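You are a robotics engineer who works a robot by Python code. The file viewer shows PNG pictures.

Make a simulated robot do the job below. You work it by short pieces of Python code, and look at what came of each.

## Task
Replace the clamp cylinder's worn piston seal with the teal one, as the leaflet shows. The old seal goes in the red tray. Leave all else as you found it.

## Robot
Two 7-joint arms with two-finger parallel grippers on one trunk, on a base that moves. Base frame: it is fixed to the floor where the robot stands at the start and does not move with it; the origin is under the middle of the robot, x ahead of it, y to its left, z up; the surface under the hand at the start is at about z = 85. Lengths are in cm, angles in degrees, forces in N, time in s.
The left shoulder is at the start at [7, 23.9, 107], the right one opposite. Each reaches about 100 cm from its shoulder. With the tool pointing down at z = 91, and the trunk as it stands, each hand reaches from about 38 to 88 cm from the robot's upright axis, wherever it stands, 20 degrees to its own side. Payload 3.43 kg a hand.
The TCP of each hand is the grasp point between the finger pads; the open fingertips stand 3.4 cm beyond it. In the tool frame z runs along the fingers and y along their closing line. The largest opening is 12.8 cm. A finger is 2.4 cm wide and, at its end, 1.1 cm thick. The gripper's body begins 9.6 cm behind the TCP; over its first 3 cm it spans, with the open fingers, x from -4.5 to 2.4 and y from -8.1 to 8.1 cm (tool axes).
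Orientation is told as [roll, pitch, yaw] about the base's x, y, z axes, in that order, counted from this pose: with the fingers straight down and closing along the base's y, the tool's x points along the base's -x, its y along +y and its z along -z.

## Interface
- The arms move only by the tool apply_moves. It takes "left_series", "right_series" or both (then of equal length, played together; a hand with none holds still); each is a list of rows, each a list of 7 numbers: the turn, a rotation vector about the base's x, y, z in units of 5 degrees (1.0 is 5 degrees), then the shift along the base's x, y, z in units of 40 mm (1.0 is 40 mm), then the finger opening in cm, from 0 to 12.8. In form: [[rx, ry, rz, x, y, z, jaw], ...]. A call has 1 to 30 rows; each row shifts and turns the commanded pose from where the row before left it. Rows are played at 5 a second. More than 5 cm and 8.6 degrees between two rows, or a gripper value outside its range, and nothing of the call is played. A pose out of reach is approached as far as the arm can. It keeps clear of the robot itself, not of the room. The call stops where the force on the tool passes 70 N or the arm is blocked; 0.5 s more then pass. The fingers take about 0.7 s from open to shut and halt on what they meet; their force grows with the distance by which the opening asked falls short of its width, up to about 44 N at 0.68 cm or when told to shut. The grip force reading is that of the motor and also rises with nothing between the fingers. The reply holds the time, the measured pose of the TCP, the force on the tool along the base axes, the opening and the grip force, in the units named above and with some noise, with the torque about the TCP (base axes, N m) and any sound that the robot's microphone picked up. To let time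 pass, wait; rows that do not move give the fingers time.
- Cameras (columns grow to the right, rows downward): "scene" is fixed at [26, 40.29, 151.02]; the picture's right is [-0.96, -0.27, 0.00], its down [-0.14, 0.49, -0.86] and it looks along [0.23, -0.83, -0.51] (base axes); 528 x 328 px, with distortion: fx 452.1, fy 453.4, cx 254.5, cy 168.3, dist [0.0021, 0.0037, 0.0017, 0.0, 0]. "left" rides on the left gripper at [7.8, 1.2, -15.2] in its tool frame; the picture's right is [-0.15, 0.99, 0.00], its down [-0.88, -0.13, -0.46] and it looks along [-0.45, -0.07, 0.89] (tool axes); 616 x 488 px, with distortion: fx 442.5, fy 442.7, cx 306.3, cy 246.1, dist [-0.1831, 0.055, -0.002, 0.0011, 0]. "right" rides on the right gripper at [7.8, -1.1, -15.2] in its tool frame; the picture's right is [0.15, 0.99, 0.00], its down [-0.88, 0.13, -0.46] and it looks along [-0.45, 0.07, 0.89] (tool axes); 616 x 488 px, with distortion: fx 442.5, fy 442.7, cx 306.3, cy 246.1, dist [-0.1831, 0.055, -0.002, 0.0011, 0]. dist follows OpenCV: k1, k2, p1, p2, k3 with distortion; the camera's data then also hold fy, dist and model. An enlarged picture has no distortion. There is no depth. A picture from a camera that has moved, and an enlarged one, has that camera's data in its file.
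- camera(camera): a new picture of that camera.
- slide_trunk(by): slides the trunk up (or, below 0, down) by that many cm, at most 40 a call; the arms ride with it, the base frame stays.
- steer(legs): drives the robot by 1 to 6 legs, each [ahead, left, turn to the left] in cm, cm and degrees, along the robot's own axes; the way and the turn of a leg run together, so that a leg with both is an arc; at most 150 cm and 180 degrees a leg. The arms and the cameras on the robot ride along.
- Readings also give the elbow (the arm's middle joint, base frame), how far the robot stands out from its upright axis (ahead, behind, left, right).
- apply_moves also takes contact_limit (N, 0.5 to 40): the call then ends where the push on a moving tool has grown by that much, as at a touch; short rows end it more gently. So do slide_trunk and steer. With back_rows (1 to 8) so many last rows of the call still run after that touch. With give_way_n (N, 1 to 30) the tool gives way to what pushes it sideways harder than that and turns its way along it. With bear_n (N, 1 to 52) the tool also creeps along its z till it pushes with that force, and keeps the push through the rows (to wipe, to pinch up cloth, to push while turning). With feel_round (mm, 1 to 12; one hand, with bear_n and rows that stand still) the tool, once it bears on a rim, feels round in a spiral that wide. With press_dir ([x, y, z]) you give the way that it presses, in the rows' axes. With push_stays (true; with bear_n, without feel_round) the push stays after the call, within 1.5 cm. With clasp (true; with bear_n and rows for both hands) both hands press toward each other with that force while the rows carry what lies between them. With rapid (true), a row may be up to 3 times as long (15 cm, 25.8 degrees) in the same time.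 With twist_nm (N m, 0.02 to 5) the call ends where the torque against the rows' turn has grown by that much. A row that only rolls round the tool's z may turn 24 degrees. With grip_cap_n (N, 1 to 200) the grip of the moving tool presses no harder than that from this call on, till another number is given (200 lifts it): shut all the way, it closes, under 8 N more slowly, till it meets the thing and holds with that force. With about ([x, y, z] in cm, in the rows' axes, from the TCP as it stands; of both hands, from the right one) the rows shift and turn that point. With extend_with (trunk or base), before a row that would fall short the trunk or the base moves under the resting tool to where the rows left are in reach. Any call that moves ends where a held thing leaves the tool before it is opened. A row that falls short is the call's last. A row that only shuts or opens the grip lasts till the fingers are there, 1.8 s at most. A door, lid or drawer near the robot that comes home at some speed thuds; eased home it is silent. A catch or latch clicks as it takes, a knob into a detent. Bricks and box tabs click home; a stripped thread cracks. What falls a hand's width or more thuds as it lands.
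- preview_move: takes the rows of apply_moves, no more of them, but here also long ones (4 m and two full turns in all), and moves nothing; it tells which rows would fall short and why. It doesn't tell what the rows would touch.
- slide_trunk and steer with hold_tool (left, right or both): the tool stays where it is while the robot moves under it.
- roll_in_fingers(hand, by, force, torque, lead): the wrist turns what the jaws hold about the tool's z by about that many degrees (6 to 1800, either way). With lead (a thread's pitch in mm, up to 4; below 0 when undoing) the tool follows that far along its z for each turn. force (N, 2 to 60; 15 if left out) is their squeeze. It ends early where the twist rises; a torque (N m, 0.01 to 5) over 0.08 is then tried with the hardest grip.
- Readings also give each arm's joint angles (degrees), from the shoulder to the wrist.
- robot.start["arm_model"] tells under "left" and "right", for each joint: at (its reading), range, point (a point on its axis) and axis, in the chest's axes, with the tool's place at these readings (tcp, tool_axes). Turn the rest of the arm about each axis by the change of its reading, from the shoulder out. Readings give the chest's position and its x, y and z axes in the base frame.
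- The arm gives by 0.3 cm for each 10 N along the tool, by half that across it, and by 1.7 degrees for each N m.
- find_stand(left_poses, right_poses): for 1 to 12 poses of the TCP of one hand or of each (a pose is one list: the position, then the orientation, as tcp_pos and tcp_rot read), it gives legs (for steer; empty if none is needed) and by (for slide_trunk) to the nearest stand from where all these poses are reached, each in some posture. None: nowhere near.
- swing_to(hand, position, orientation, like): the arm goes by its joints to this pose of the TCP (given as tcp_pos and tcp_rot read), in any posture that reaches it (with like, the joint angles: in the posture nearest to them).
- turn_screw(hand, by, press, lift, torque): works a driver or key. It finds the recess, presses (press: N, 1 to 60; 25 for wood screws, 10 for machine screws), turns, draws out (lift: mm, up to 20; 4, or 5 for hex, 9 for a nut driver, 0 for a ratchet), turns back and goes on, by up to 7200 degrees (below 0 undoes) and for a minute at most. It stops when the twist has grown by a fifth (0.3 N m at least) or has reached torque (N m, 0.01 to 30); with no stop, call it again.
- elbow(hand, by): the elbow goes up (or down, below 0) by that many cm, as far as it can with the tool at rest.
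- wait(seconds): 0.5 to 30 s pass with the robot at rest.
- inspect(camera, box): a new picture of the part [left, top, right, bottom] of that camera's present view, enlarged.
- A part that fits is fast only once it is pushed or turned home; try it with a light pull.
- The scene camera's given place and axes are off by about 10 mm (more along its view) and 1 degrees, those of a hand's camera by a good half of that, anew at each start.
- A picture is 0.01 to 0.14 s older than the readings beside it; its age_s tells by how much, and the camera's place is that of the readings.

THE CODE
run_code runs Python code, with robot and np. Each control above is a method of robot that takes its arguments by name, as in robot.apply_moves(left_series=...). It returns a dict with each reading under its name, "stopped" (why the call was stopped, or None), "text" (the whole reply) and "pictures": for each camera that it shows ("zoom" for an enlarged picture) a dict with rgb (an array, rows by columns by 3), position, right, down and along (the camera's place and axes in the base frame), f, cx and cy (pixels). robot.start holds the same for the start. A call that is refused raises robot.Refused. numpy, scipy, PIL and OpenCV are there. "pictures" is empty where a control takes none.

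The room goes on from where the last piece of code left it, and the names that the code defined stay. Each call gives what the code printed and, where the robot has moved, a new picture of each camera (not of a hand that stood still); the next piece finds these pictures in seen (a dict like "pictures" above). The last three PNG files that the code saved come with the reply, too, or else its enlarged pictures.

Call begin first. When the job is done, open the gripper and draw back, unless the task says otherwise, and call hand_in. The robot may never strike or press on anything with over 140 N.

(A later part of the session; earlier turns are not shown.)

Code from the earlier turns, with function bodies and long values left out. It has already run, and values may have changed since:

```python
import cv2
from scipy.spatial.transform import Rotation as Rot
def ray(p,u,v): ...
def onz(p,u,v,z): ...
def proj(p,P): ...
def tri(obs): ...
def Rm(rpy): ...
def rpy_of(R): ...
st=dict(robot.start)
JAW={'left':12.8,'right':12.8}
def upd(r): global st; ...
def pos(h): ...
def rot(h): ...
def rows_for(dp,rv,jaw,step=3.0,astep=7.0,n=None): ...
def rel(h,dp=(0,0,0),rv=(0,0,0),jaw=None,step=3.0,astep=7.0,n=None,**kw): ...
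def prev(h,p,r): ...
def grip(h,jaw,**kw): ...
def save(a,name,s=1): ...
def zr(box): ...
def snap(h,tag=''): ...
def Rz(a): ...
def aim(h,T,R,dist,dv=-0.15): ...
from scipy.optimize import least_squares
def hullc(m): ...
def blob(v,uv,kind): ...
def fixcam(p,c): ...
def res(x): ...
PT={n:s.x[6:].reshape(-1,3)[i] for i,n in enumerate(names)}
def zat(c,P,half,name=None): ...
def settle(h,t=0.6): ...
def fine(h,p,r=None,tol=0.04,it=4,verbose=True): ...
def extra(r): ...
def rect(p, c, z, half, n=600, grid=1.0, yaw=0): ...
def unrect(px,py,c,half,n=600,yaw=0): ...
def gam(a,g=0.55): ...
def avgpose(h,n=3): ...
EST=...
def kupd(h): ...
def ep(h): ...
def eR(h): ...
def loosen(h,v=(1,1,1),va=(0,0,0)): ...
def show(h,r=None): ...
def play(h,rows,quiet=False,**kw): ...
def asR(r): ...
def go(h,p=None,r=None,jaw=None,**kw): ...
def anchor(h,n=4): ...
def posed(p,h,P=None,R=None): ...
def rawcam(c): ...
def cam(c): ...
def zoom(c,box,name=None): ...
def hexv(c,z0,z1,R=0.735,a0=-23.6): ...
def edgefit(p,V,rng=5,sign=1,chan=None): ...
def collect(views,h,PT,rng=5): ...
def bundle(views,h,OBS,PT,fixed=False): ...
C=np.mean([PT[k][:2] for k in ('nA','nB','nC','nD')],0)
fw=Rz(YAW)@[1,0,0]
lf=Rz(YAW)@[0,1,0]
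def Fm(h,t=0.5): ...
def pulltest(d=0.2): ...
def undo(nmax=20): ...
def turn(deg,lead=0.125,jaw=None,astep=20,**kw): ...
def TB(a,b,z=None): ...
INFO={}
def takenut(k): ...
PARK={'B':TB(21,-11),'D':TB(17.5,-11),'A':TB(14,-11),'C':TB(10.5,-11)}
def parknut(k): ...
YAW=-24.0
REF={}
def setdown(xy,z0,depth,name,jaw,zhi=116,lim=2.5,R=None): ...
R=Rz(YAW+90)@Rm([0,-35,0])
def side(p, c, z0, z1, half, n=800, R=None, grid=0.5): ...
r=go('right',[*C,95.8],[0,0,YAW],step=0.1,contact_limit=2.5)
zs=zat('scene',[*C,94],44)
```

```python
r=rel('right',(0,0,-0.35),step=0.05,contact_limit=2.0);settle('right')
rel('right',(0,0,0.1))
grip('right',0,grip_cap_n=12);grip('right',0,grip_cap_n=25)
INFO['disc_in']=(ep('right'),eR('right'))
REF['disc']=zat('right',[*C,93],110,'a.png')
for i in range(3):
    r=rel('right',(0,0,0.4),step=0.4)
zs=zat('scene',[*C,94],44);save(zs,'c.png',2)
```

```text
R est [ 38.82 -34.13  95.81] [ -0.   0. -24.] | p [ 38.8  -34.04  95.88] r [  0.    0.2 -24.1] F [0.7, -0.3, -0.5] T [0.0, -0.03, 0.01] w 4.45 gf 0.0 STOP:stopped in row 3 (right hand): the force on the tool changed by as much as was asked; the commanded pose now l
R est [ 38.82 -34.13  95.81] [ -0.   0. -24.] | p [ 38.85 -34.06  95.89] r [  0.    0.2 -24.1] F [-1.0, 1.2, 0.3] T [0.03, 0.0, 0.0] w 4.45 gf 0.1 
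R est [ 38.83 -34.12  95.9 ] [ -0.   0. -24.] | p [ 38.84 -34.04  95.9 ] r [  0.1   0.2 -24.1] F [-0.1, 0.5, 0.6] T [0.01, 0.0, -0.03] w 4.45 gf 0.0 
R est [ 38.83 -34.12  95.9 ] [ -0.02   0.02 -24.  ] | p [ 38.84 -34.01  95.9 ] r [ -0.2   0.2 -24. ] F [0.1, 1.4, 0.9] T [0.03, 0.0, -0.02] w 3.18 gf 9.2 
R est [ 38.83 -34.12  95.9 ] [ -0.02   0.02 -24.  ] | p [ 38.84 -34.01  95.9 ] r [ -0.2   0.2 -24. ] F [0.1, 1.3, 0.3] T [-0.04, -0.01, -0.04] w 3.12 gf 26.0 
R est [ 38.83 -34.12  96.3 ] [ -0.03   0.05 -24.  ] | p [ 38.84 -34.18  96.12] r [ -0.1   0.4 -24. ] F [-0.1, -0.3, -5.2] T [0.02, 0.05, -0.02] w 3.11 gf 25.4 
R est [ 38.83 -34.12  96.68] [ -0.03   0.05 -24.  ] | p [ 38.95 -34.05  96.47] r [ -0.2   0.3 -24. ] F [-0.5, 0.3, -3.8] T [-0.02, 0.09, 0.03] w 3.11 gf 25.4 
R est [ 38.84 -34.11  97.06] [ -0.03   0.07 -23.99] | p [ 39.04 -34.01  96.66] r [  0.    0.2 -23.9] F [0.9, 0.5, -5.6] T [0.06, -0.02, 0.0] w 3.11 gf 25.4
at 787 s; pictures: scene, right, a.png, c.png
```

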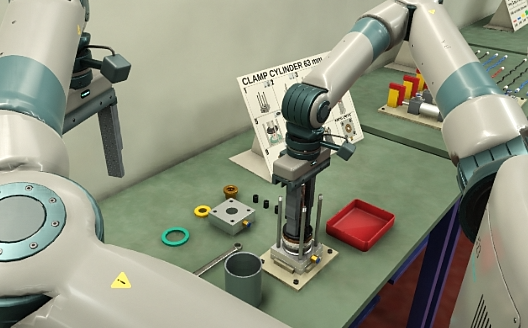

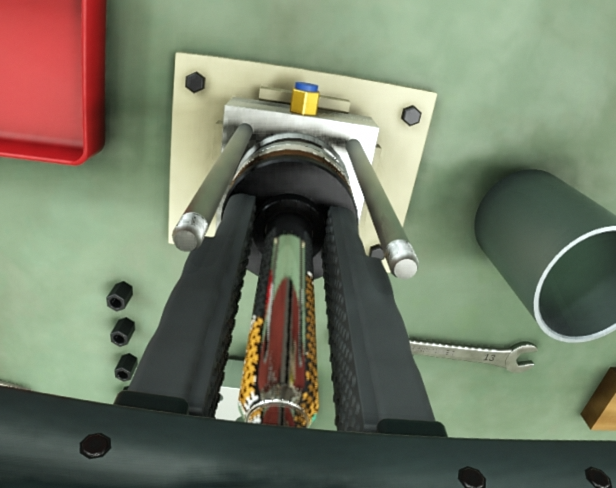

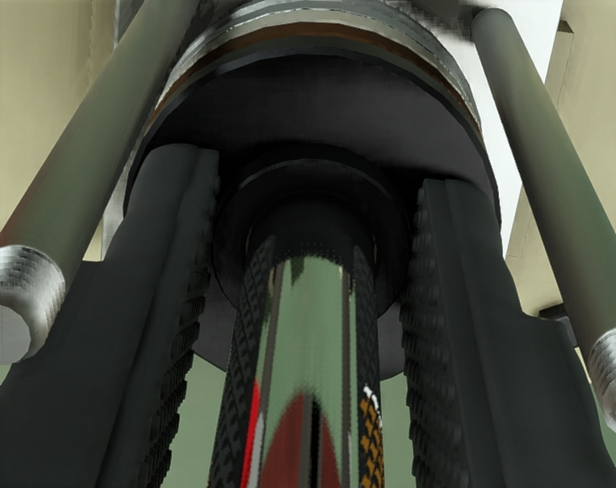

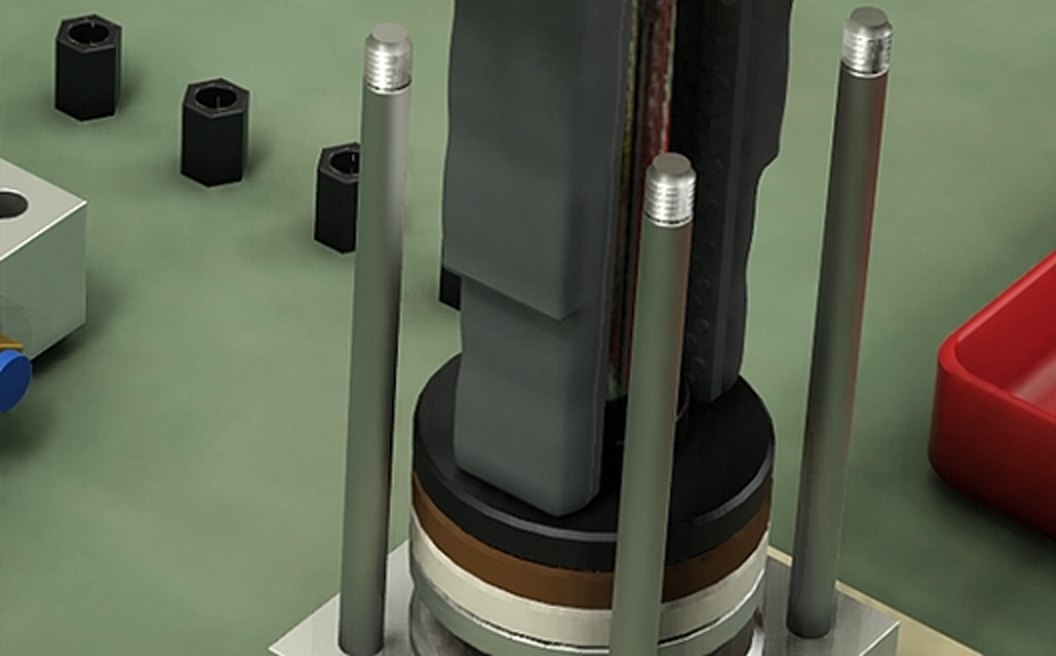

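```python
go('right',[*C,96.4],[0,0,YAW],step=0.2);settle('right')
for ax in (fw,lf,np.array([0,0,1.])):
    a=1.0 if ax[2]==0 else 8
    for s in (1,-2,1):
        rel('right',rv=ax*a*s,about=[0,0,-3.5],quiet=True);F,T_=Fm('right');print(ax,s,F,T_)
zs=zat('scene',[*C,91],44);save(zs,'c.png',2)
```

```text
R est [ 38.82 -34.14  96.4 ] [ -0.   0. -24.] | p [ 38.78 -34.09  96.19] r [  0.    0.3 -23.9] F [0.0, 0.4, -6.3] T [0.01, 0.0, -0.01] w 3.11 gf 25.5 
R est [ 38.82 -34.14  96.4 ] [ -0.   0. -24.] | p [ 38.78 -34.11  96.17] r [ -0.2   0.2 -23.9] F [0.1, -0.3, -4.8] T [-0.02, -0.02, 0.0] w 3.11 gf 25.2 
[ 0.91 -0.41  0.  ] 1 [-0.4 -2.2 -5.2] [-0.15  0.08 -0.01]
[ 0.91 -0.41  0.  ] -2 [-0.1  0.6 -5.1] [0.07 0.   0.02]
[ 0.91 -0.41  0.  ] 1 [ 0.8  0.6 -5.1] [ 0.01  0.02 -0.04]
[0.41 0.91 0.  ] 1 [-0.5  0.2 -5. ] [ 0.01  0.   -0.01]
[0.41 0.91 0.  ] -2 [-0.3  0.4 -4.4] [-0.01  0.05  0.01]
[0.41 0.91 0.  ] 1 [ 0.2 -0.5 -4.9] [ 0.03 -0.02 -0.03]
[0. 0. 1.] 1 [-0.5  0.6 -5.1] [ 0.03 -0.01  0.02]
[0. 0. 1.] -2 [ 0.6  0.1 -4.8] [ 0.04  0.04 -0.01]
[0. 0. 1.] 1 [-0.8 -0.2 -4.5] [-0.02  0.04 -0.02]
at 799 s; pictures: scene, right, c.png
```

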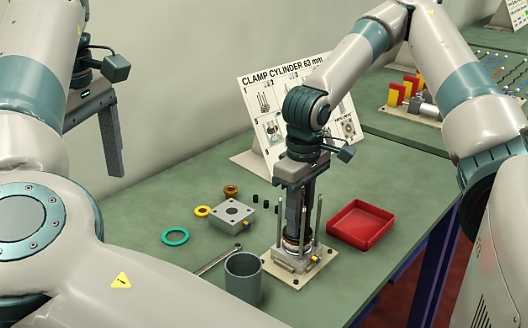

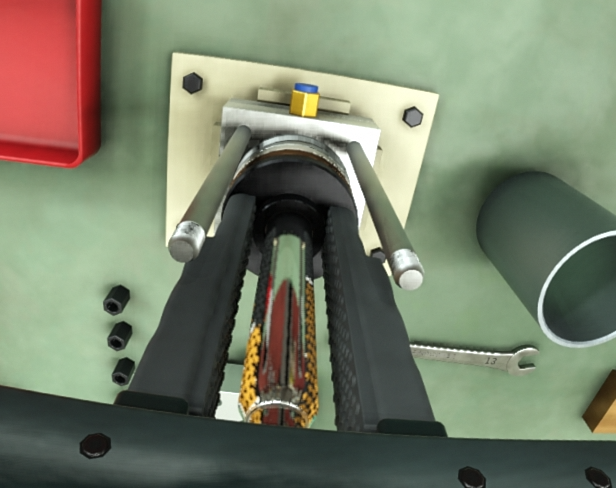

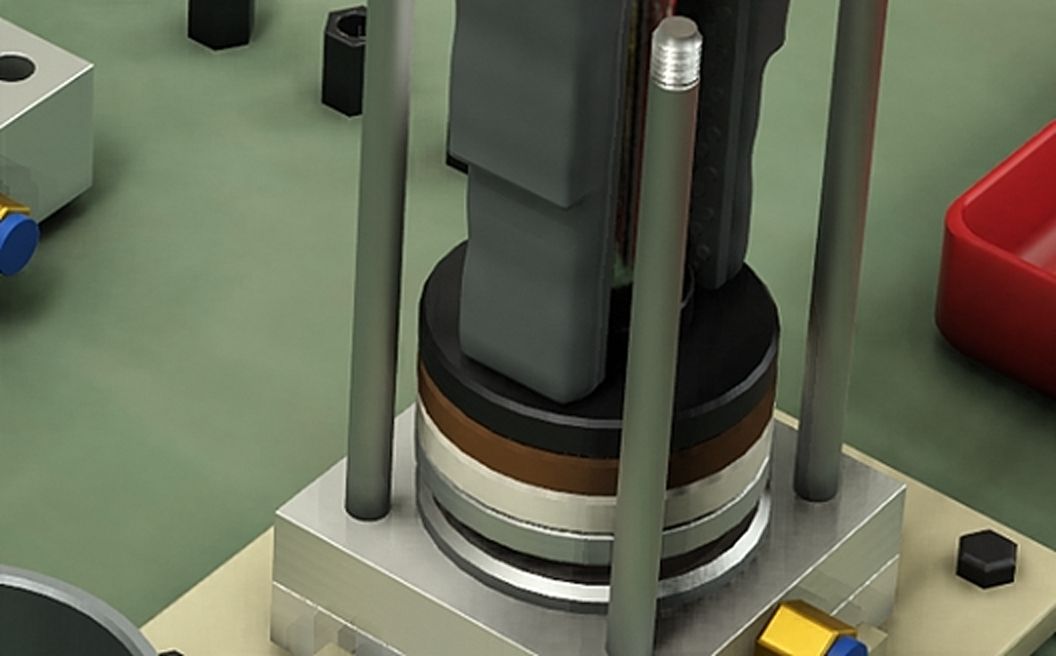

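```python
go('right',[*C,95.9],[0,0,YAW],step=0.1);settle('right')
grip('right',4.4)
go('right',[*C,112],step=1.5,quiet=True)
EST['left']=dict(p=pos('left').copy(),R=rot('left').copy(),v=np.ones(3)*0.1**2,va=np.ones(3)*0.2**2,last=None)
upd(robot.wait(seconds=0.5));EST['left']['p']=pos('left').copy();EST['left']['R']=rot('left').copy()
prev('left',[62,28,112],[0,0,-60])
go('left',[62,28,112],[0,0,-60]);print(st['left_elbow'],st['left_joint angles'])
```

```text
R est [ 38.83 -34.14  95.9 ] [ -0.   0. -24.] | p [ 38.89 -34.17  95.87] r [  0.    0.2 -23.9] F [-1.2, 0.0, 0.5] T [-0.14, 0.04, -0.03] w 3.11 gf 25.6 
R est [ 38.83 -34.14  95.9 ] [ -0.   0. -24.] | p [ 38.9  -34.17  95.87] r [  0.    0.1 -24. ] F [-3.0, 1.1, 2.4] T [-0.12, 0.07, -0.01] w 3.11 gf 25.7 
R est [ 38.83 -34.13  95.91] [ -0.   0. -24.] | p [ 38.89 -34.    96.03] r [  0.    0.2 -24. ] F [0.2, -0.4, -0.5] T [0.0, 0.01, 0.04] w 4.41 gf 0.0 
left hand would fall short: row 11, 12 (row 11: joint 6, 7 at its end (1 is at the shoulder); short by 2.7 cm and 5.0 degrees; another posture of the arm reaches the last pose; with extend_with the robot looks for a place from which the rows are in reach)
  >> left hand out of reach, approached as far as the arm can: row 11 (row 11: joint 6, 7 at its end (1 is at the shoulder); short by 2.8 cm and 5.0 degrees)
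  (re-anchor [ 0.32 -5.41  1.01] )
  (re-anchor rot [ 0.03 -0.22  9.9 ] )
L est [ 62.32  22.64 113.  ] [  0.2   -0.1  -50.15] | p [ 62.32  22.59 113.01] r [  0.2  -0.1 -50.1] F [0.8, 0.5, 0.3] T [-0.03, 0.01, 0.01] w 12.81 gf 0.0 
!!! SHORT [ 62.32  22.59 113.01] [62, 28, 112]
[43.12, 46.71, 122.43] [96.4, 36.1, -68.2, 91.9, -83.8, 115.1, -172.0]
at 809 s; pictures: scene, right, left
```

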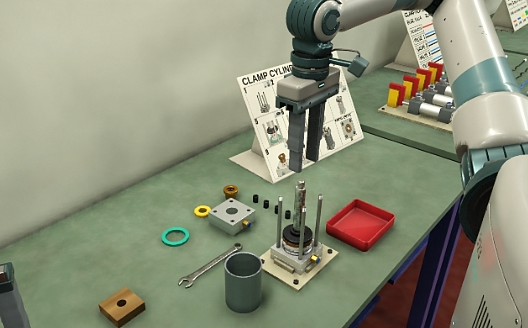

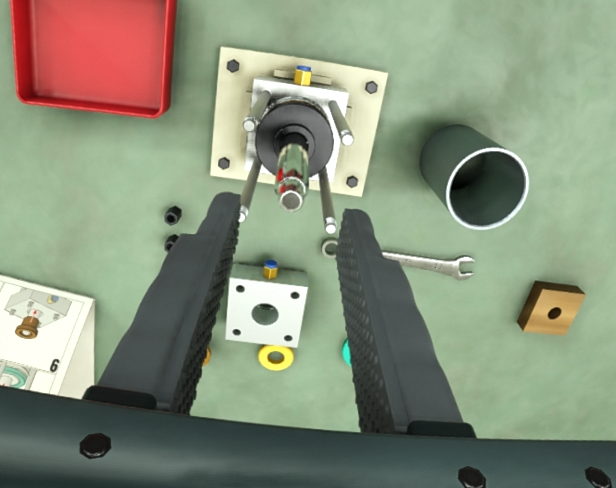

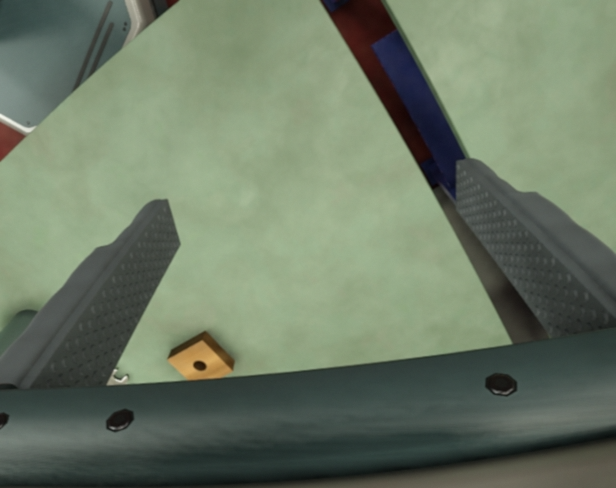

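```python
def prev(h,p,r):
    dp=np.array(p,float)-ep(h);R=asR(r)
    rv=np.degrees(Rot.from_matrix(R@eR(h).T).as_rotvec())
    n=int(min(30,max(1,np.ceil(np.linalg.norm(dp)/3),np.ceil(np.linalg.norm(rv)/7))))
    t=robot.preview_move(**{h+'_series':[[float(x) for x in q] for q in rows_for(dp,rv,JAW[h],n=n)]})['text']
    if not t.startswith('every row'): print(t)
    return t.startswith('every row')
def sgo(h,p,r=None,**kw):
    assert prev(h,p,eR(h) if r is None else r),'not reachable'
    return go(h,p,r,**kw)
loosen('left');rel('left',(0,0,0.5),(0,0,20))
BK=np.array([66.7,-10.5])
sgo('right',np.r_[BK,112]+fw*3,[0,0,YAW],jaw=12.8,quiet=True);sgo('right',np.r_[BK,97]+fw*3,quiet=True);anchor('right',4)
zb1=zat('right',[*BK,87],120)
sgo('right',np.r_[BK,97]-fw*6,quiet=True);anchor('right',4)
zb2=zat('right',[*BK,87],100,'b.png')
save(np.hstack([rect(zb1,BK,87,4.5,yaw=YAW),rect(zb2,BK,87,4.5,yaw=YAW)]),'a.png')
TE=PT['teal'][:2]
sgo('right',np.r_[TE,97]+fw*1,quiet=True);anchor('right',4)
zt=zat('right',[*TE,85.8],110)
save(np.hstack([rect(zt,TE,85.8,4,yaw=YAW),cv2.resize(zt['rgb'],(757,600))]),'c.png')
```

```text
L est [ 62.09  22.52 113.68] [  0.1   -0.15 -30.07] | p [ 62.09  22.52 113.68] r [  0.   -0.2 -30. ] F [0.8, -0.3, 0.6] T [0.01, -0.02, -0.01] w 12.81 gf 0.1 
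right hand would fall short: row 10, 11, 12, 13 (row 10: joint 1, 2 at its end (1 is at the shoulder); short by 1.2 cm and 0.0 degrees; another posture of the arm reaches the last pose; with extend_with the robot looks for a place from which the rows are in reach)
Traceback (most recent call last):
  File "code46", line 14, in <module>
    sgo('right',np.r_[BK,112]+fw*3,[0,0,YAW],jaw=12.8,quiet=True);sgo('right',np.r_[BK,97]+fw*3,quiet=True);anchor('right',4)
    ~~~^^^^^^^^^^^^^^^^^^^^^^^^^^^^^^^^^^^^^^^^^^^^^^^^^^^^^^^^^^
  File "code46", line 10, in sgo
    assert prev(h,p,eR(h) if r is None else r),'not reachable'
           ~~~~^^^^^^^^^^^^^^^^^^^^^^^^^^^^^^^
AssertionError: not reachable
at 810 s; pictures: scene, left
```

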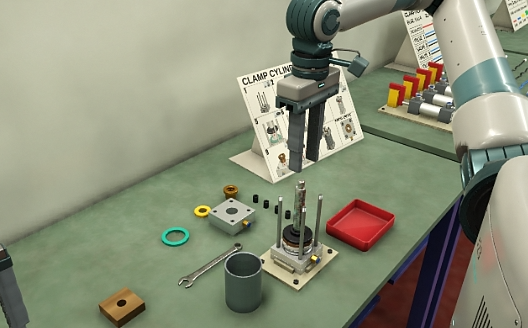

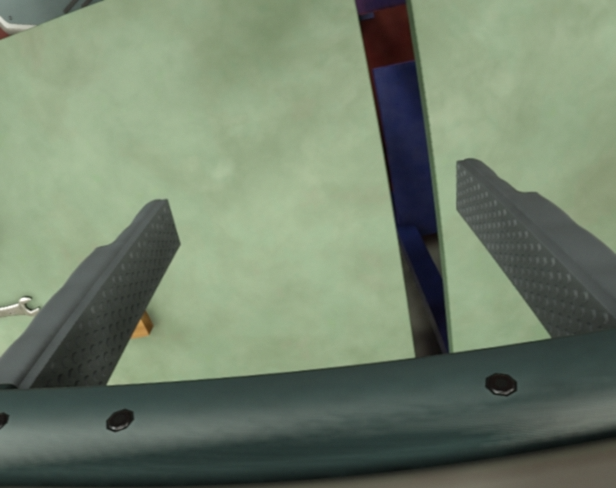

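```python
AM=robot.start['arm_model']
def fk(h,q,chest=None,allp=False):
    m=AM[h];Rt=np.eye(3);t=np.zeros(3);pts=[]
    for j in range(7):
        a=np.array(m['axis'][j]);a/=np.linalg.norm(a);c=np.array(m['point'][j])
        pts.append(Rt@c+t)
        Rj=Rot.from_rotvec(a*np.radians(q[j]-m['at'][j])).as_matrix()
        t=t+Rt@(c-Rj@c);Rt=Rt@Rj
    cp=np.array(st['chest position']) if chest is None else chest;CA=np.array(st['chest axes']).T
    p=CA@(Rt@np.array(m['tcp'])+t)+cp;R=CA@Rt@np.array(m['tool_axes']).T
    if allp: return p,R,np.array([CA@x+cp for x in pts])
    return p,R
for h in ('left','right'):
    p,R,P=fk(h,st[h+'_joint angles'],allp=True);print(h,st[h+'_joint angles'],p,pos(h),rpy_of(R),P[3],st[h+'_elbow'])
print(st['chest position'])
def ik(h,p,R,q0,w=0.002,chest=None):
    rg=np.array(AM[h]['range']);lo=rg[:,0]+1;hi=rg[:,1]-1;R=asR(R)
    def f(q):
        pp,RR=fk(h,q,chest);return np.r_[pp-p,np.degrees(Rot.from_matrix(RR@R.T).as_rotvec())*0.3,w*(q-q0)]
    s=least_squares(f,np.clip(q0,lo+.01,hi-.01),bounds=(lo,hi))
    return s.x,np.linalg.norm(s.fun[:6])
rng=np.random.default_rng(0)
def sols(h,p,R,n=30,chest=None):
    rg=np.array(AM[h]['range']);out=[]
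    for i in range(n):
        q0=rg[:,0]+(rg[:,1]-rg[:,0])*rng.random(7)
        q,e=ik(h,p,R,q0,0.0005,chest)
        if e<0.2:
            mg=np.minimum(q-rg[:,0],rg[:,1]-q).min();out.append((mg,q,fk(h,q,chest,True)[2][3]))
    out.sort(key=lambda x:-x[0]);return out
RT=lambda yaw,t=35: Rz(yaw)@Rm([0,-t,0])
for name,h,p,R in [('R block vert hi','right',[*BK,118],Rm([0,0,YAW])),('R block vert lo','right',[*BK,101],Rm([0,0,YAW])),('R block tilt','right',[*BK,91.5],RT(YAW+90)),('R cyl','right',[*C,105],Rm([0,0,YAW])),('L cyl','left',[*C,104],Rm([0,0,YAW])),('L cyl hi','left',[*C,120],Rm([0,0,YAW])),('L block','left',[*BK,103],Rm([0,0,YAW-90]))]:
    o=sols(h,np.array(p),R,16);print(name,len(o))
    for mg,q,e in o[:4]: print('   ',round(mg),np.round(q),np.round(e))
```

```text
left [104.7, 37.7, -80.7, 91.6, -77.5, 107.4, -153.3] [ 61.87  22.76 113.85] [ 62.09  22.52 113.68] [ -0.04  -0.36 -30.09] [ 41.66  47.76 126.51] [41.6, 47.82, 126.45]
right [-18.5, 120.3, 38.7, 132.2, 122.4, -82.8, 79.0] [ 38.43 -33.77 112.3 ] [ 38.64 -34.   112.11] [ -0.1   -0.04 -23.9 ] [ 16.94 -59.71 138.43] [16.43, -60.02, 138.17]
[0.43, -0.06, 116.95]
R block vert hi 5
    18 [ 118.   19. -101.   72.  -65.   97. -104.] [ 44. -35. 136.]
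    14 [ 114.   20.  -94.   72.  -69.  101. -102.] [ 45. -35. 134.]
    1 [103.  19. -73.  72. -84. 114. -99.] [ 47. -34. 128.]
    1 [ 103.   19.  -73.   72.   96. -114.   81.] [ 47. -34. 128.]
R block vert lo 7
    35 [ 109.   22. -110.   84.  -70.   80.  -99.] [ 46. -37. 130.]
    31 [ 113.   20. -116.   84.  114.  -76.   80.] [ 46. -36. 132.]
    17 [ 93.  24. -84.  84. -88.  98. -95.] [ 48. -38. 120.]
    1 [  80.   20.  -61.   84.   77. -114.   83.] [ 48. -36. 112.]
R block tilt 2
    44 [ 86.  42. -94. 100.  91. -49.  -9.] [ 41. -50. 115.]
    27 [ 103.   38. -120.  100.  105.  -32.  -13.] [ 42. -48. 124.]
R cyl 8
    7 [-36. 113.  49. 137. 110. -84.  86.] [ 20. -62. 131.]
    7 [112.  71. -92. 137. 108. -97.  90.] [ 23. -63. 123.]
    7 [ 122.   71. -105.  137.  109.  -94.   89.] [ 22. -63. 125.]
    1 [  74.   66.  -47.  137.  108. -114.   96.] [ 26. -62. 114.]
L cyl 0
L cyl hi 0
L block 5
    19 [103.  -4. -98.  60. 106. -89. -51.] [ 49.  18. 126.]
    19 [ 105.   -4. -101.   60.  109.  -87.  -52.] [ 48.  18. 127.]
    14 [ 116.   -9. -125.   60.  -47.   74.  120.] [ 46.  15. 134.]
    1 [  84.   -8.  -59.   60.   67. -114.  -53.] [ 49.  16. 114.]
at 810 s; pictures: none, as the robot has not moved
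```

```python
sgo('right',[48,-36,122],[0,0,YAW],jaw=12.8)
q,e=ik('right',np.array([52,-33,122.]),[0,0,YAW],np.array([118,45,-100,105,110,-100,85.]));print(q,e)
q0=np.array(st['right_joint angles'])
for t in np.linspace(0,1,9):
    p,R_,P=fk('right',q0+(q-q0)*t,allp=True);print(round(t,2),p,rpy_of(R_),P[3])
```

```text
R est [ 48.   -35.99 122.02] [ -0.   0. -24.] | p [ 48.05 -35.92 122.19] r [ -0.1   0.2 -24. ] F [0.4, 0.7, -0.6] T [0.04, -0.01, 0.01] w 12.82 gf 0.1 
[ 125.9    52.93  -94.93  101.41  116.66 -108.5    75.99] 0.00021078960958512374
0.0 [ 47.68 -35.72 122.43] [ -0.11  -0.07 -23.86] [ 20.28 -55.29 143.14]
0.12 [ 43.67 -45.59 123.45] [  6.    -0.64 -37.82] [ 11.49 -60.1  139.59]
0.25 [ 40.31 -51.59 120.81] [ 13.24   3.8  -46.26] [  6.27 -63.72 132.88]
0.38 [ 39.65 -53.24 116.43] [ 19.41  10.29 -47.98] [  5.62 -65.93 125.25]
0.5 [ 41.82 -51.03 112.8 ] [ 23.55  15.51 -43.87] [  9.29 -66.65 119.15]
0.62 [ 45.47 -46.23 111.59] [ 24.46  17.26 -36.59] [ 15.82 -65.86 116.54]
0.75 [ 48.92 -40.54 113.08] [ 20.71  15.01 -29.47] [ 23.01 -63.68 118.41]
0.88 [ 51.19 -35.69 116.7 ] [ 12.06   9.16 -24.95] [ 28.49 -60.31 124.52]
1.0 [ 52. -33. 122.] [ -0.  -0. -24.] [ 30.32 -55.98 133.53]
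at 812 s; pictures: scene, right
```

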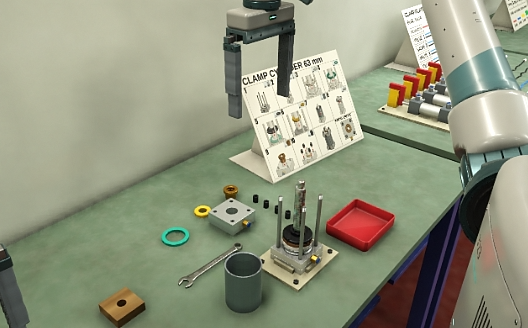

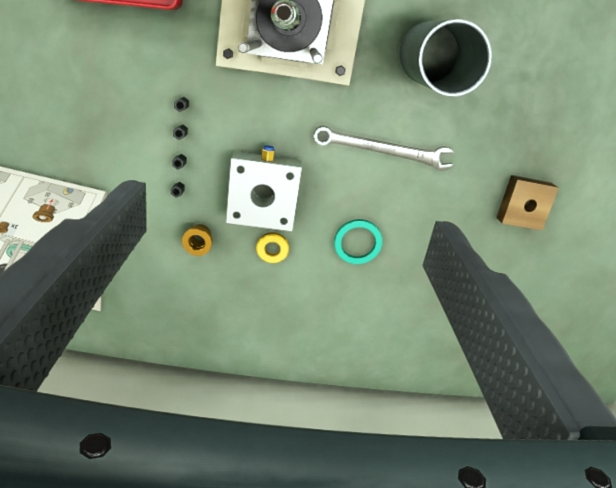

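```python
sgo('right',[52,-33,127],[0,0,YAW])
q,e=ik('right',np.array([56,-30,125.]),[0,0,YAW],np.array([135,45,-105,95,116,-105,72.]));print(q,e)
r=upd(robot.swing_to(hand='right',position=[56,-30,125],orientation=[0,0,YAW],like=[float(x) for x in q]));extra(r)
def reinit(h):
    EST[h]=dict(p=pos(h).copy(),R=rot(h).copy(),v=np.ones(3)*0.1**2,va=np.ones(3)*0.2**2,last=(pos(h).copy(),np.array(st[h+'_tcp_rot'])))
reinit('right');show('right');print(st['right_joint angles'],st['right_elbow'],st['chest position']);show('left')
```

```text
R est [ 52.01 -33.02 127.  ] [ -0.   0. -24.] | p [ 52.08 -33.24 127.04] r [  0.    0.1 -24. ] F [0.5, -0.4, -0.2] T [-0.02, -0.01, 0.0] w 12.82 gf 0.1 
[ 132.19   44.57 -104.72   91.4   120.14 -104.72   70.93] 9.823812257381674e-05
Traceback (most recent call last):
  File "code49", line 4, in <module>
    r=upd(robot.swing_to(hand='right',position=[56,-30,125],orientation=[0,0,YAW],like=[float(x) for x in q]));extra(r)
          ~~~~~~~~~~~~~~^^^^^^^^^^^^^^^^^^^^^^^^^^^^^^^^^^^^^^^^^^^^^^^^^^^^^^^^^^^^^^^^^^^^^^^^^^^^^^^^^^^^^
Refused: it found no way there; nothing moved
at 814 s; pictures: scene, right
```

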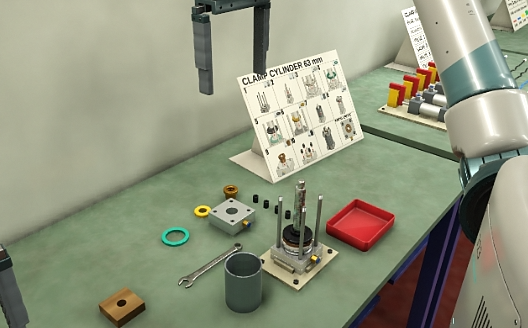

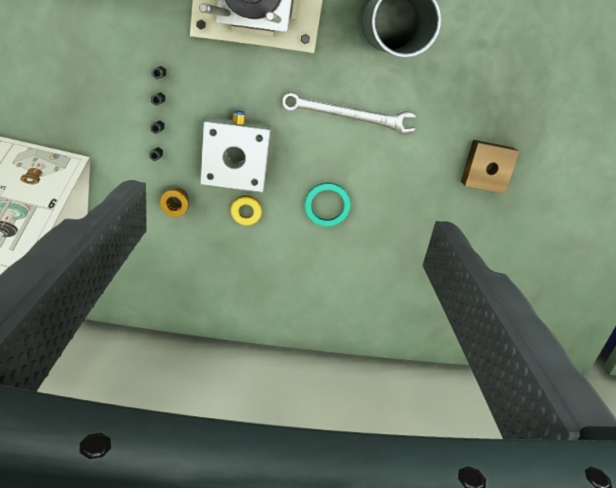

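```python
q0=np.array(st['right_joint angles']);print(q0)
for t in np.linspace(0,1,9):
    p,R_,P=fk('right',q0+(q-q0)*t,allp=True);print(round(t,2),p,rpy_of(R_),P[3])
qm=q0+(q-q0)*0.58;pm,Rm_=fk('right',qm)
assert pm[2]>112
def reinit(h):
    EST[h]=dict(p=pos(h).copy(),R=rot(h).copy(),v=np.ones(3)*0.1**2,va=np.ones(3)*0.2**2,last=(pos(h).copy(),np.array(st[h+'_tcp_rot'])))
```

```text
[-25.  137.9  45.4  95.5 133.  -94.   60.2]
0.0 [ 51.73 -32.94 127.31] [ -0.13  -0.17 -23.94] [ 23.34 -50.71 146.35]
0.12 [ 46.36 -46.66 129.37] [  7.84  -1.42 -41.17] [ 12.54 -57.41 143.23]
0.25 [ 41.42 -55.41 125.67] [ 17.01   4.65 -51.51] [  5.8  -62.51 135.58]
0.38 [ 40.48 -58.02 119.02] [ 24.51  13.66 -52.97] [  4.81 -65.65 126.36]
0.5 [ 43.81 -54.92 113.53] [ 29.66  20.72 -46.78] [  9.4  -66.63 119.  ]
0.62 [ 49.02 -47.97 111.79] [ 30.85  22.83 -36.87] [ 17.51 -65.46 116.27]
0.75 [ 53.38 -39.85 113.85] [ 25.85  19.64 -28.18] [ 25.97 -62.32 119.33]
0.88 [ 55.68 -33.23 118.48] [ 14.64  11.95 -23.73] [ 31.57 -57.55 127.48]
1.0 [ 56. -30. 125.] [  0.  -0. -24.] [ 31.99 -51.54 138.46]
Traceback (most recent call last):
  File "code50", line 6, in <module>
    assert pm[2]>112
           ^^^^^^^^^
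AssertionError
at 814 s; pictures: none, as the robot has not moved
```

```python
upd(robot.slide_trunk(by=10));print(st['chest position'])
q0=np.array(st['right_joint angles'])
for t in (0.58,1.0):
    qm=q0+(q-q0)*t;pm,Rq=fk('right',qm);print(pm,rpy_of(Rq));assert pm[2]>119
    r=upd(robot.swing_to(hand='right',position=[float(x) for x in pm],orientation=[float(x) for x in rpy_of(Rq)],like=[float(x) for x in qm]));extra(r)
    reinit('right');show('right');print(st['right_joint angles'],st['right_elbow'],st['chest position'])
reinit('left');show('left')
```

```text
[0.49, 0.08, 127.06]
[ 47.16 -50.61 121.99] [ 31.    22.72 -40.6 ]
Traceback (most recent call last):
  File "code51", line 7, in <module>
    reinit('right');show('right');print(st['right_joint angles'],st['right_elbow'],st['chest position'])
    ^^^^^^
NameError: name 'reinit' is not defined
at 822 s; pictures: scene, right, left
```

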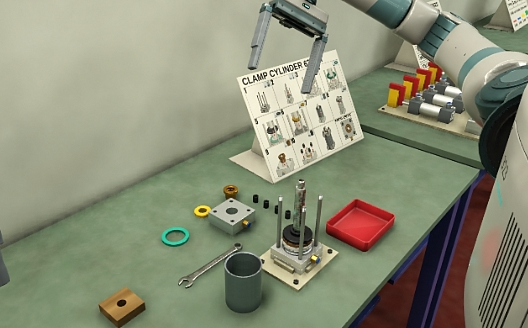

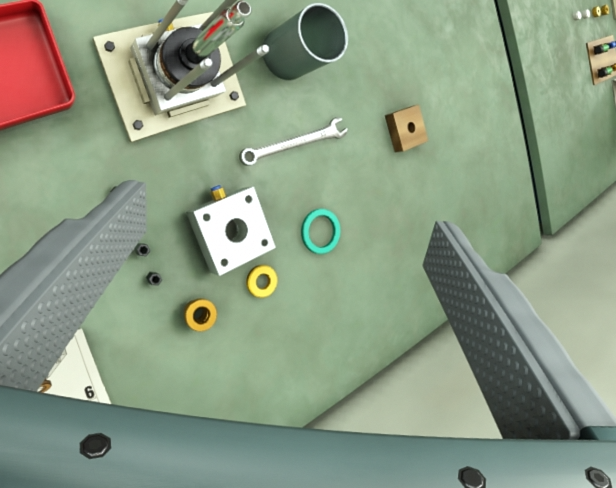

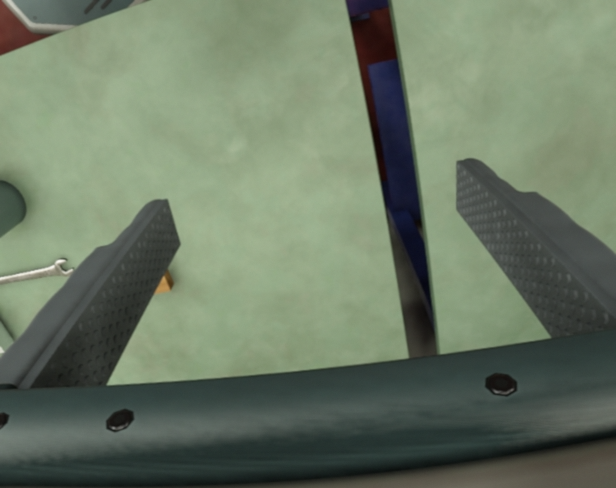

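```python
def reinit(h):
    EST[h]=dict(p=pos(h).copy(),R=rot(h).copy(),v=np.ones(3)*0.1**2,va=np.ones(3)*0.2**2,last=(pos(h).copy(),np.array(st[h+'_tcp_rot'])))
print(st['right_joint angles'],st['chest position'])
pm,Rq=fk('right',q);print(pm,rpy_of(Rq))
r=upd(robot.swing_to(hand='right',position=[56,-30,134],orientation=[0,0,YAW],like=[float(x) for x in q]));extra(r)
reinit('right');show('right');print(st['right_joint angles'],st['right_elbow'],st['chest position'])
reinit('left');show('left')
for p_,R_ in [([*BK,100],[0,0,YAW]),([*C,95.8],[0,0,YAW]),([*C,120],[0,0,YAW]),([*PARK['bush'],90],[0,0,YAW]),([*BK,91.5],RT(YAW+90))]: print(prev('right',p_,R_))
```

```text
[60.9, 83.6, -35.6, 94.2, 125.2, -100.4, 67.8] [0.54, -0.1, 127.27]
[ 56.06 -30.07 135.27] [  0.06   0.01 -24.  ]
R est [ 55.92 -29.92 134.01] [  0.1   0.3 -23.8] | p [ 55.92 -29.92 134.01] r [  0.1   0.3 -23.8] F [-0.4, -0.5, 0.1] T [0.0, -0.04, 0.02] w 12.82 gf 0.1 
[129.5, 45.3, -100.8, 92.8, 118.9, -106.0, 72.8] [32.35, -52.09, 147.07] [0.56, -0.05, 126.91]
L est [ 62.18  22.6  123.74] [  0.   -0.1 -30.1] | p [ 62.18  22.6  123.74] r [  0.   -0.1 -30.1] F [-0.7, -0.2, -0.2] T [0.01, 0.03, 0.01] w 12.81 gf 0.1 
True
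True
True
True
True
at 825 s; pictures: scene, right
```

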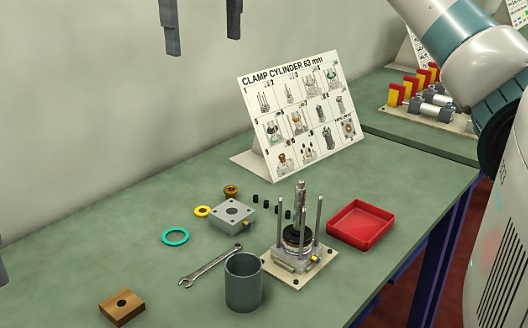

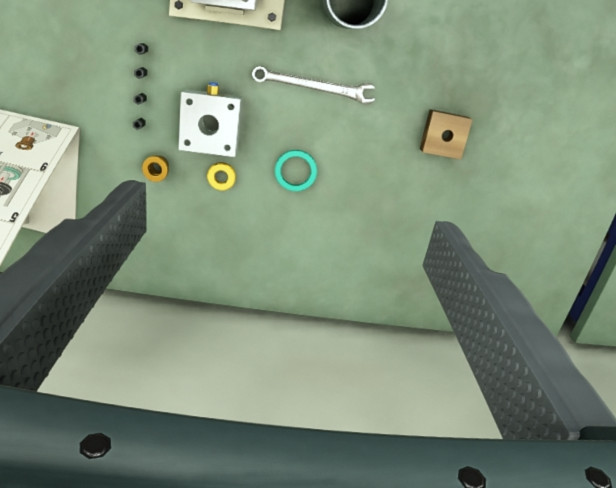

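```python
BK=np.array([66.7,-10.5])
sgo('right',np.r_[BK,112]+fw*3,[0,0,YAW],jaw=12.8,quiet=True);sgo('right',np.r_[BK,97]+fw*3,quiet=True);anchor('right',4)
zb1=zat('right',[*BK,87],120)
sgo('right',np.r_[BK,99]-fw*4,quiet=True);anchor('right',4)
zb2=zat('right',[*BK,87],100,'b.png')
save(np.hstack([rect(zb1,BK,87,4.5,yaw=YAW),rect(zb2,BK,87,4.5,yaw=YAW)]),'a.png')
TE=PT['teal'][:2]
sgo('right',np.r_[TE,97]+fw*1,quiet=True);anchor('right',4)
zt=zat('right',[*TE,85.8],110)
save(np.hstack([rect(zt,TE,85.8,4,yaw=YAW),cv2.resize(zt['rgb'],(757,600))]),'c.png')
print(st['right_joint angles'],st['right_elbow'])
```

```text
R est [ 69.33 -11.81  96.99] [ -0.12  -0.08 -24.25] | p [ 69.35 -11.8   97.05] r [ -0.2   0.  -24.2] F [-0.6, 1.2, 0.5] T [-0.02, -0.02, -0.02] w 12.82 gf 0.0 
R est [63.02 -8.86 99.  ] [ -0.15  -0.12 -24.22] | p [63.06 -8.85 98.95] r [ -0.1  -0.1 -24.1] F [0.1, -1.4, 0.7] T [0.03, 0.01, 0.01] w 12.82 gf 0.2 
R est [ 67.71 -33.52  97.02] [ -0.12  -0.1  -24.22] | p [ 67.66 -33.53  97.12] r [  0.    0.  -24.3] F [0.2, 0.9, 0.9] T [0.01, 0.02, 0.01] w 12.82 gf 0.1 
[98.9, 43.4, -114.0, 85.0, 98.1, -72.9, 63.2] [39.84, -50.87, 130.51]
at 843 s; pictures: scene, right, b.png, a.png, c.png
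```

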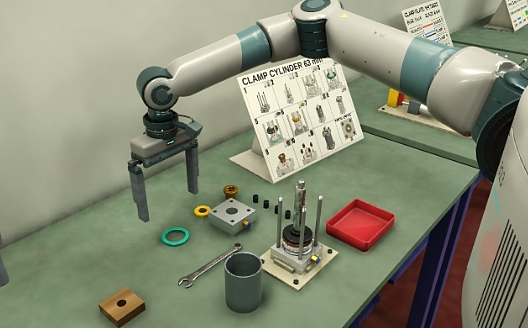

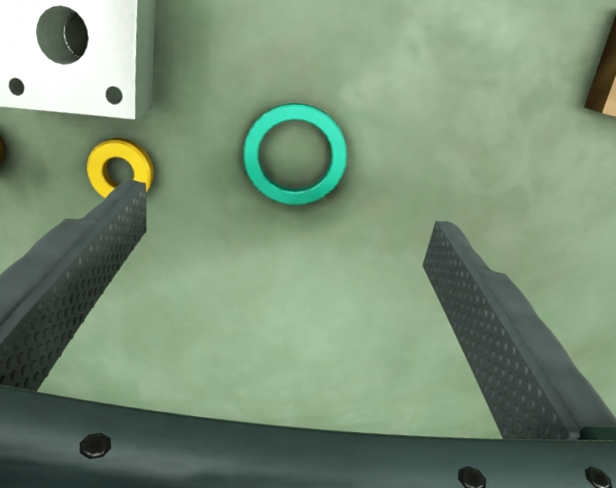

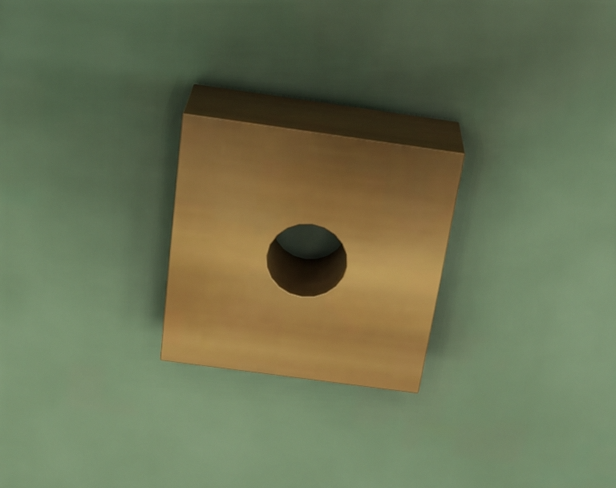

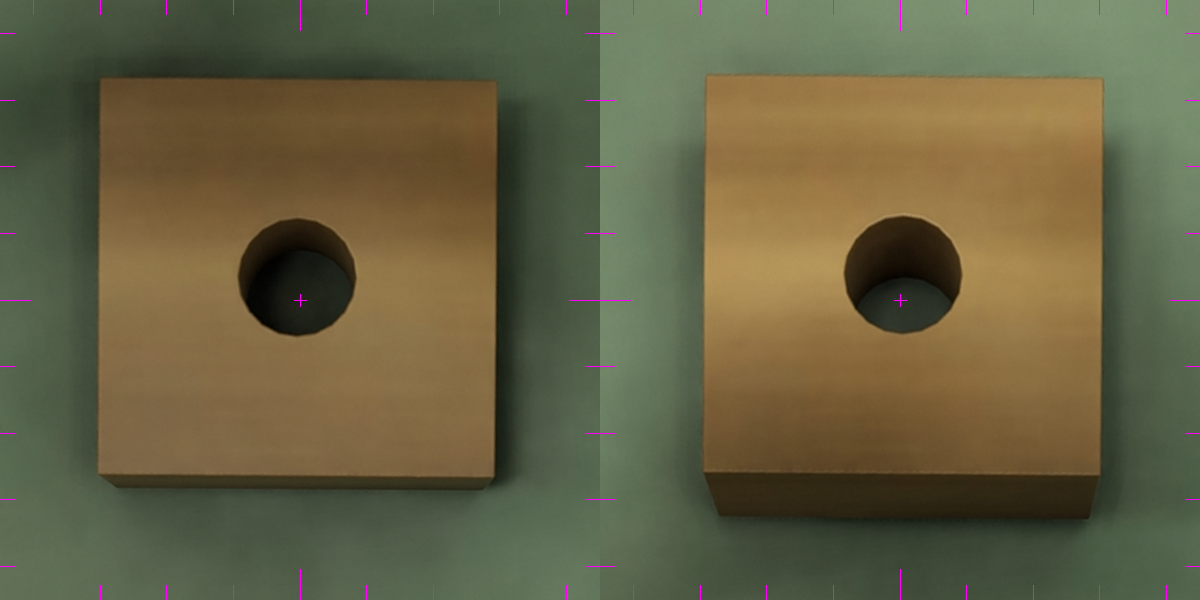

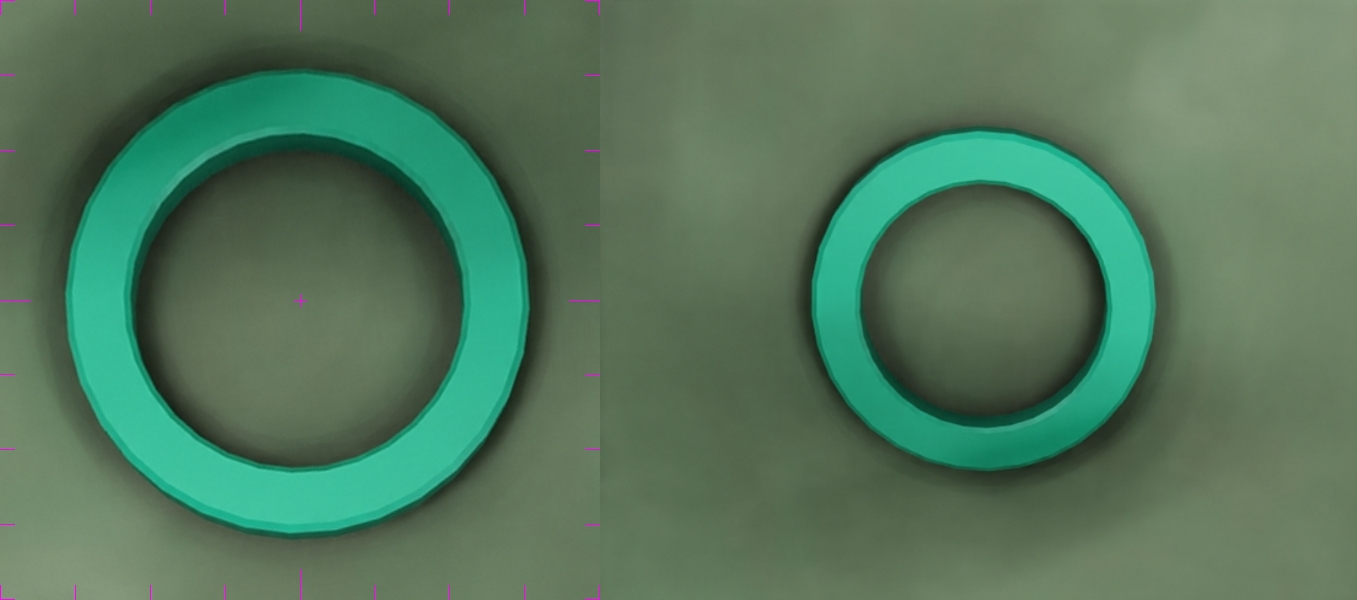

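```python
BK=BK+0.36*fw[:2];TE=TE+0.03*lf[:2];print(BK,TE)
sgo('right',[*(TE+fw[:2]),113],quiet=True);sgo('right',[*C,113],[0,0,YAW],jaw=3.4,quiet=True);anchor('right',4)
go('right',[*C,109.2],[0,0,YAW],quiet=True)
z=zat('right',[*C,102],120);save(np.hstack([rect(z,C,105.1,4.5,yaw=YAW),rect(z,C,101.6,4.5,yaw=YAW)]),'a.png')
r=go('right',[*C,103.4],[0,0,YAW],step=0.5,contact_limit=4);assert not r['stopped']
grip('right',0,grip_cap_n=10);grip('right',0,grip_cap_n=200)
INFO['rod_in']=(ep('right'),eR('right'))
REF['rod']=zat('right',[*C,98],150,'b.png')
for i in range(4):
    r=rel('right',(0,0,0.5),step=0.25)
zs=zat('scene',[*C,93],50);save(zs,'c.png',2)
```

```text
[ 67.03 -10.65] [ 66.82 -33.14]
R est [ 38.84 -34.16 113.04] [ -0.    -0.02 -24.02] | p [ 38.87 -34.17 112.98] r [  0.    0.1 -24.1] F [0.0, -0.2, 0.0] T [0.0, 0.01, 0.01] w 3.37 gf 0.0 
R est [ 38.82 -34.16 103.41] [  0.   0. -24.] | p [ 38.72 -34.38 103.49] r [  0.1   0.1 -24.2] F [0.7, -0.5, 0.8] T [0.01, -0.03, 0.01] w 3.37 gf 0.1 
R est [ 38.81 -34.16 103.41] [  0.  -0. -24.] | p [ 38.75 -34.17 103.48] r [  0.3  -0.1 -24.1] F [1.0, 2.7, 0.1] T [0.31, -0.05, 0.01] w 1.98 gf 11.6 
R est [ 38.81 -34.16 103.41] [  0.01  -0.   -24.  ] | p [ 38.75 -34.19 103.48] r [  0.5  -0.1 -24. ] F [0.7, 2.4, 0.2] T [0.26, -0.04, -0.04] w 1.9 gf 44.2 
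R est [ 38.81 -34.16 103.91] [  0.02  -0.01 -24.  ] | p [ 38.69 -34.25 103.74] r [  0.4  -0.4 -24. ] F [1.4, 1.6, -5.5] T [0.18, -0.21, -0.03] w 1.9 gf 43.7 
R est [ 38.8  -34.16 104.41] [  0.02  -0.01 -24.  ] | p [ 38.66 -34.15 104.14] r [  0.3  -0.2 -24. ] F [1.6, 0.8, -5.3] T [0.11, -0.2, 0.05] w 1.9 gf 43.5 
R est [ 38.8  -34.17 104.91] [  0.01  -0.02 -24.  ] | p [ 38.76 -34.35 104.82] r [ -0.1  -0.1 -24. ] F [-0.6, 0.0, -4.8] T [0.03, 0.03, 0.0] w 1.9 gf 43.7 
R est [ 38.8  -34.17 105.42] [  0.01  -0.02 -24.  ] | p [ 38.68 -34.29 105.44] r [  0.   -0.1 -24. ] F [0.1, -0.1, -4.7] T [0.01, -0.01, -0.02] w 1.9 gf 44.5
at 860 s; pictures: scene, right, a.png, b.png, c.png
```

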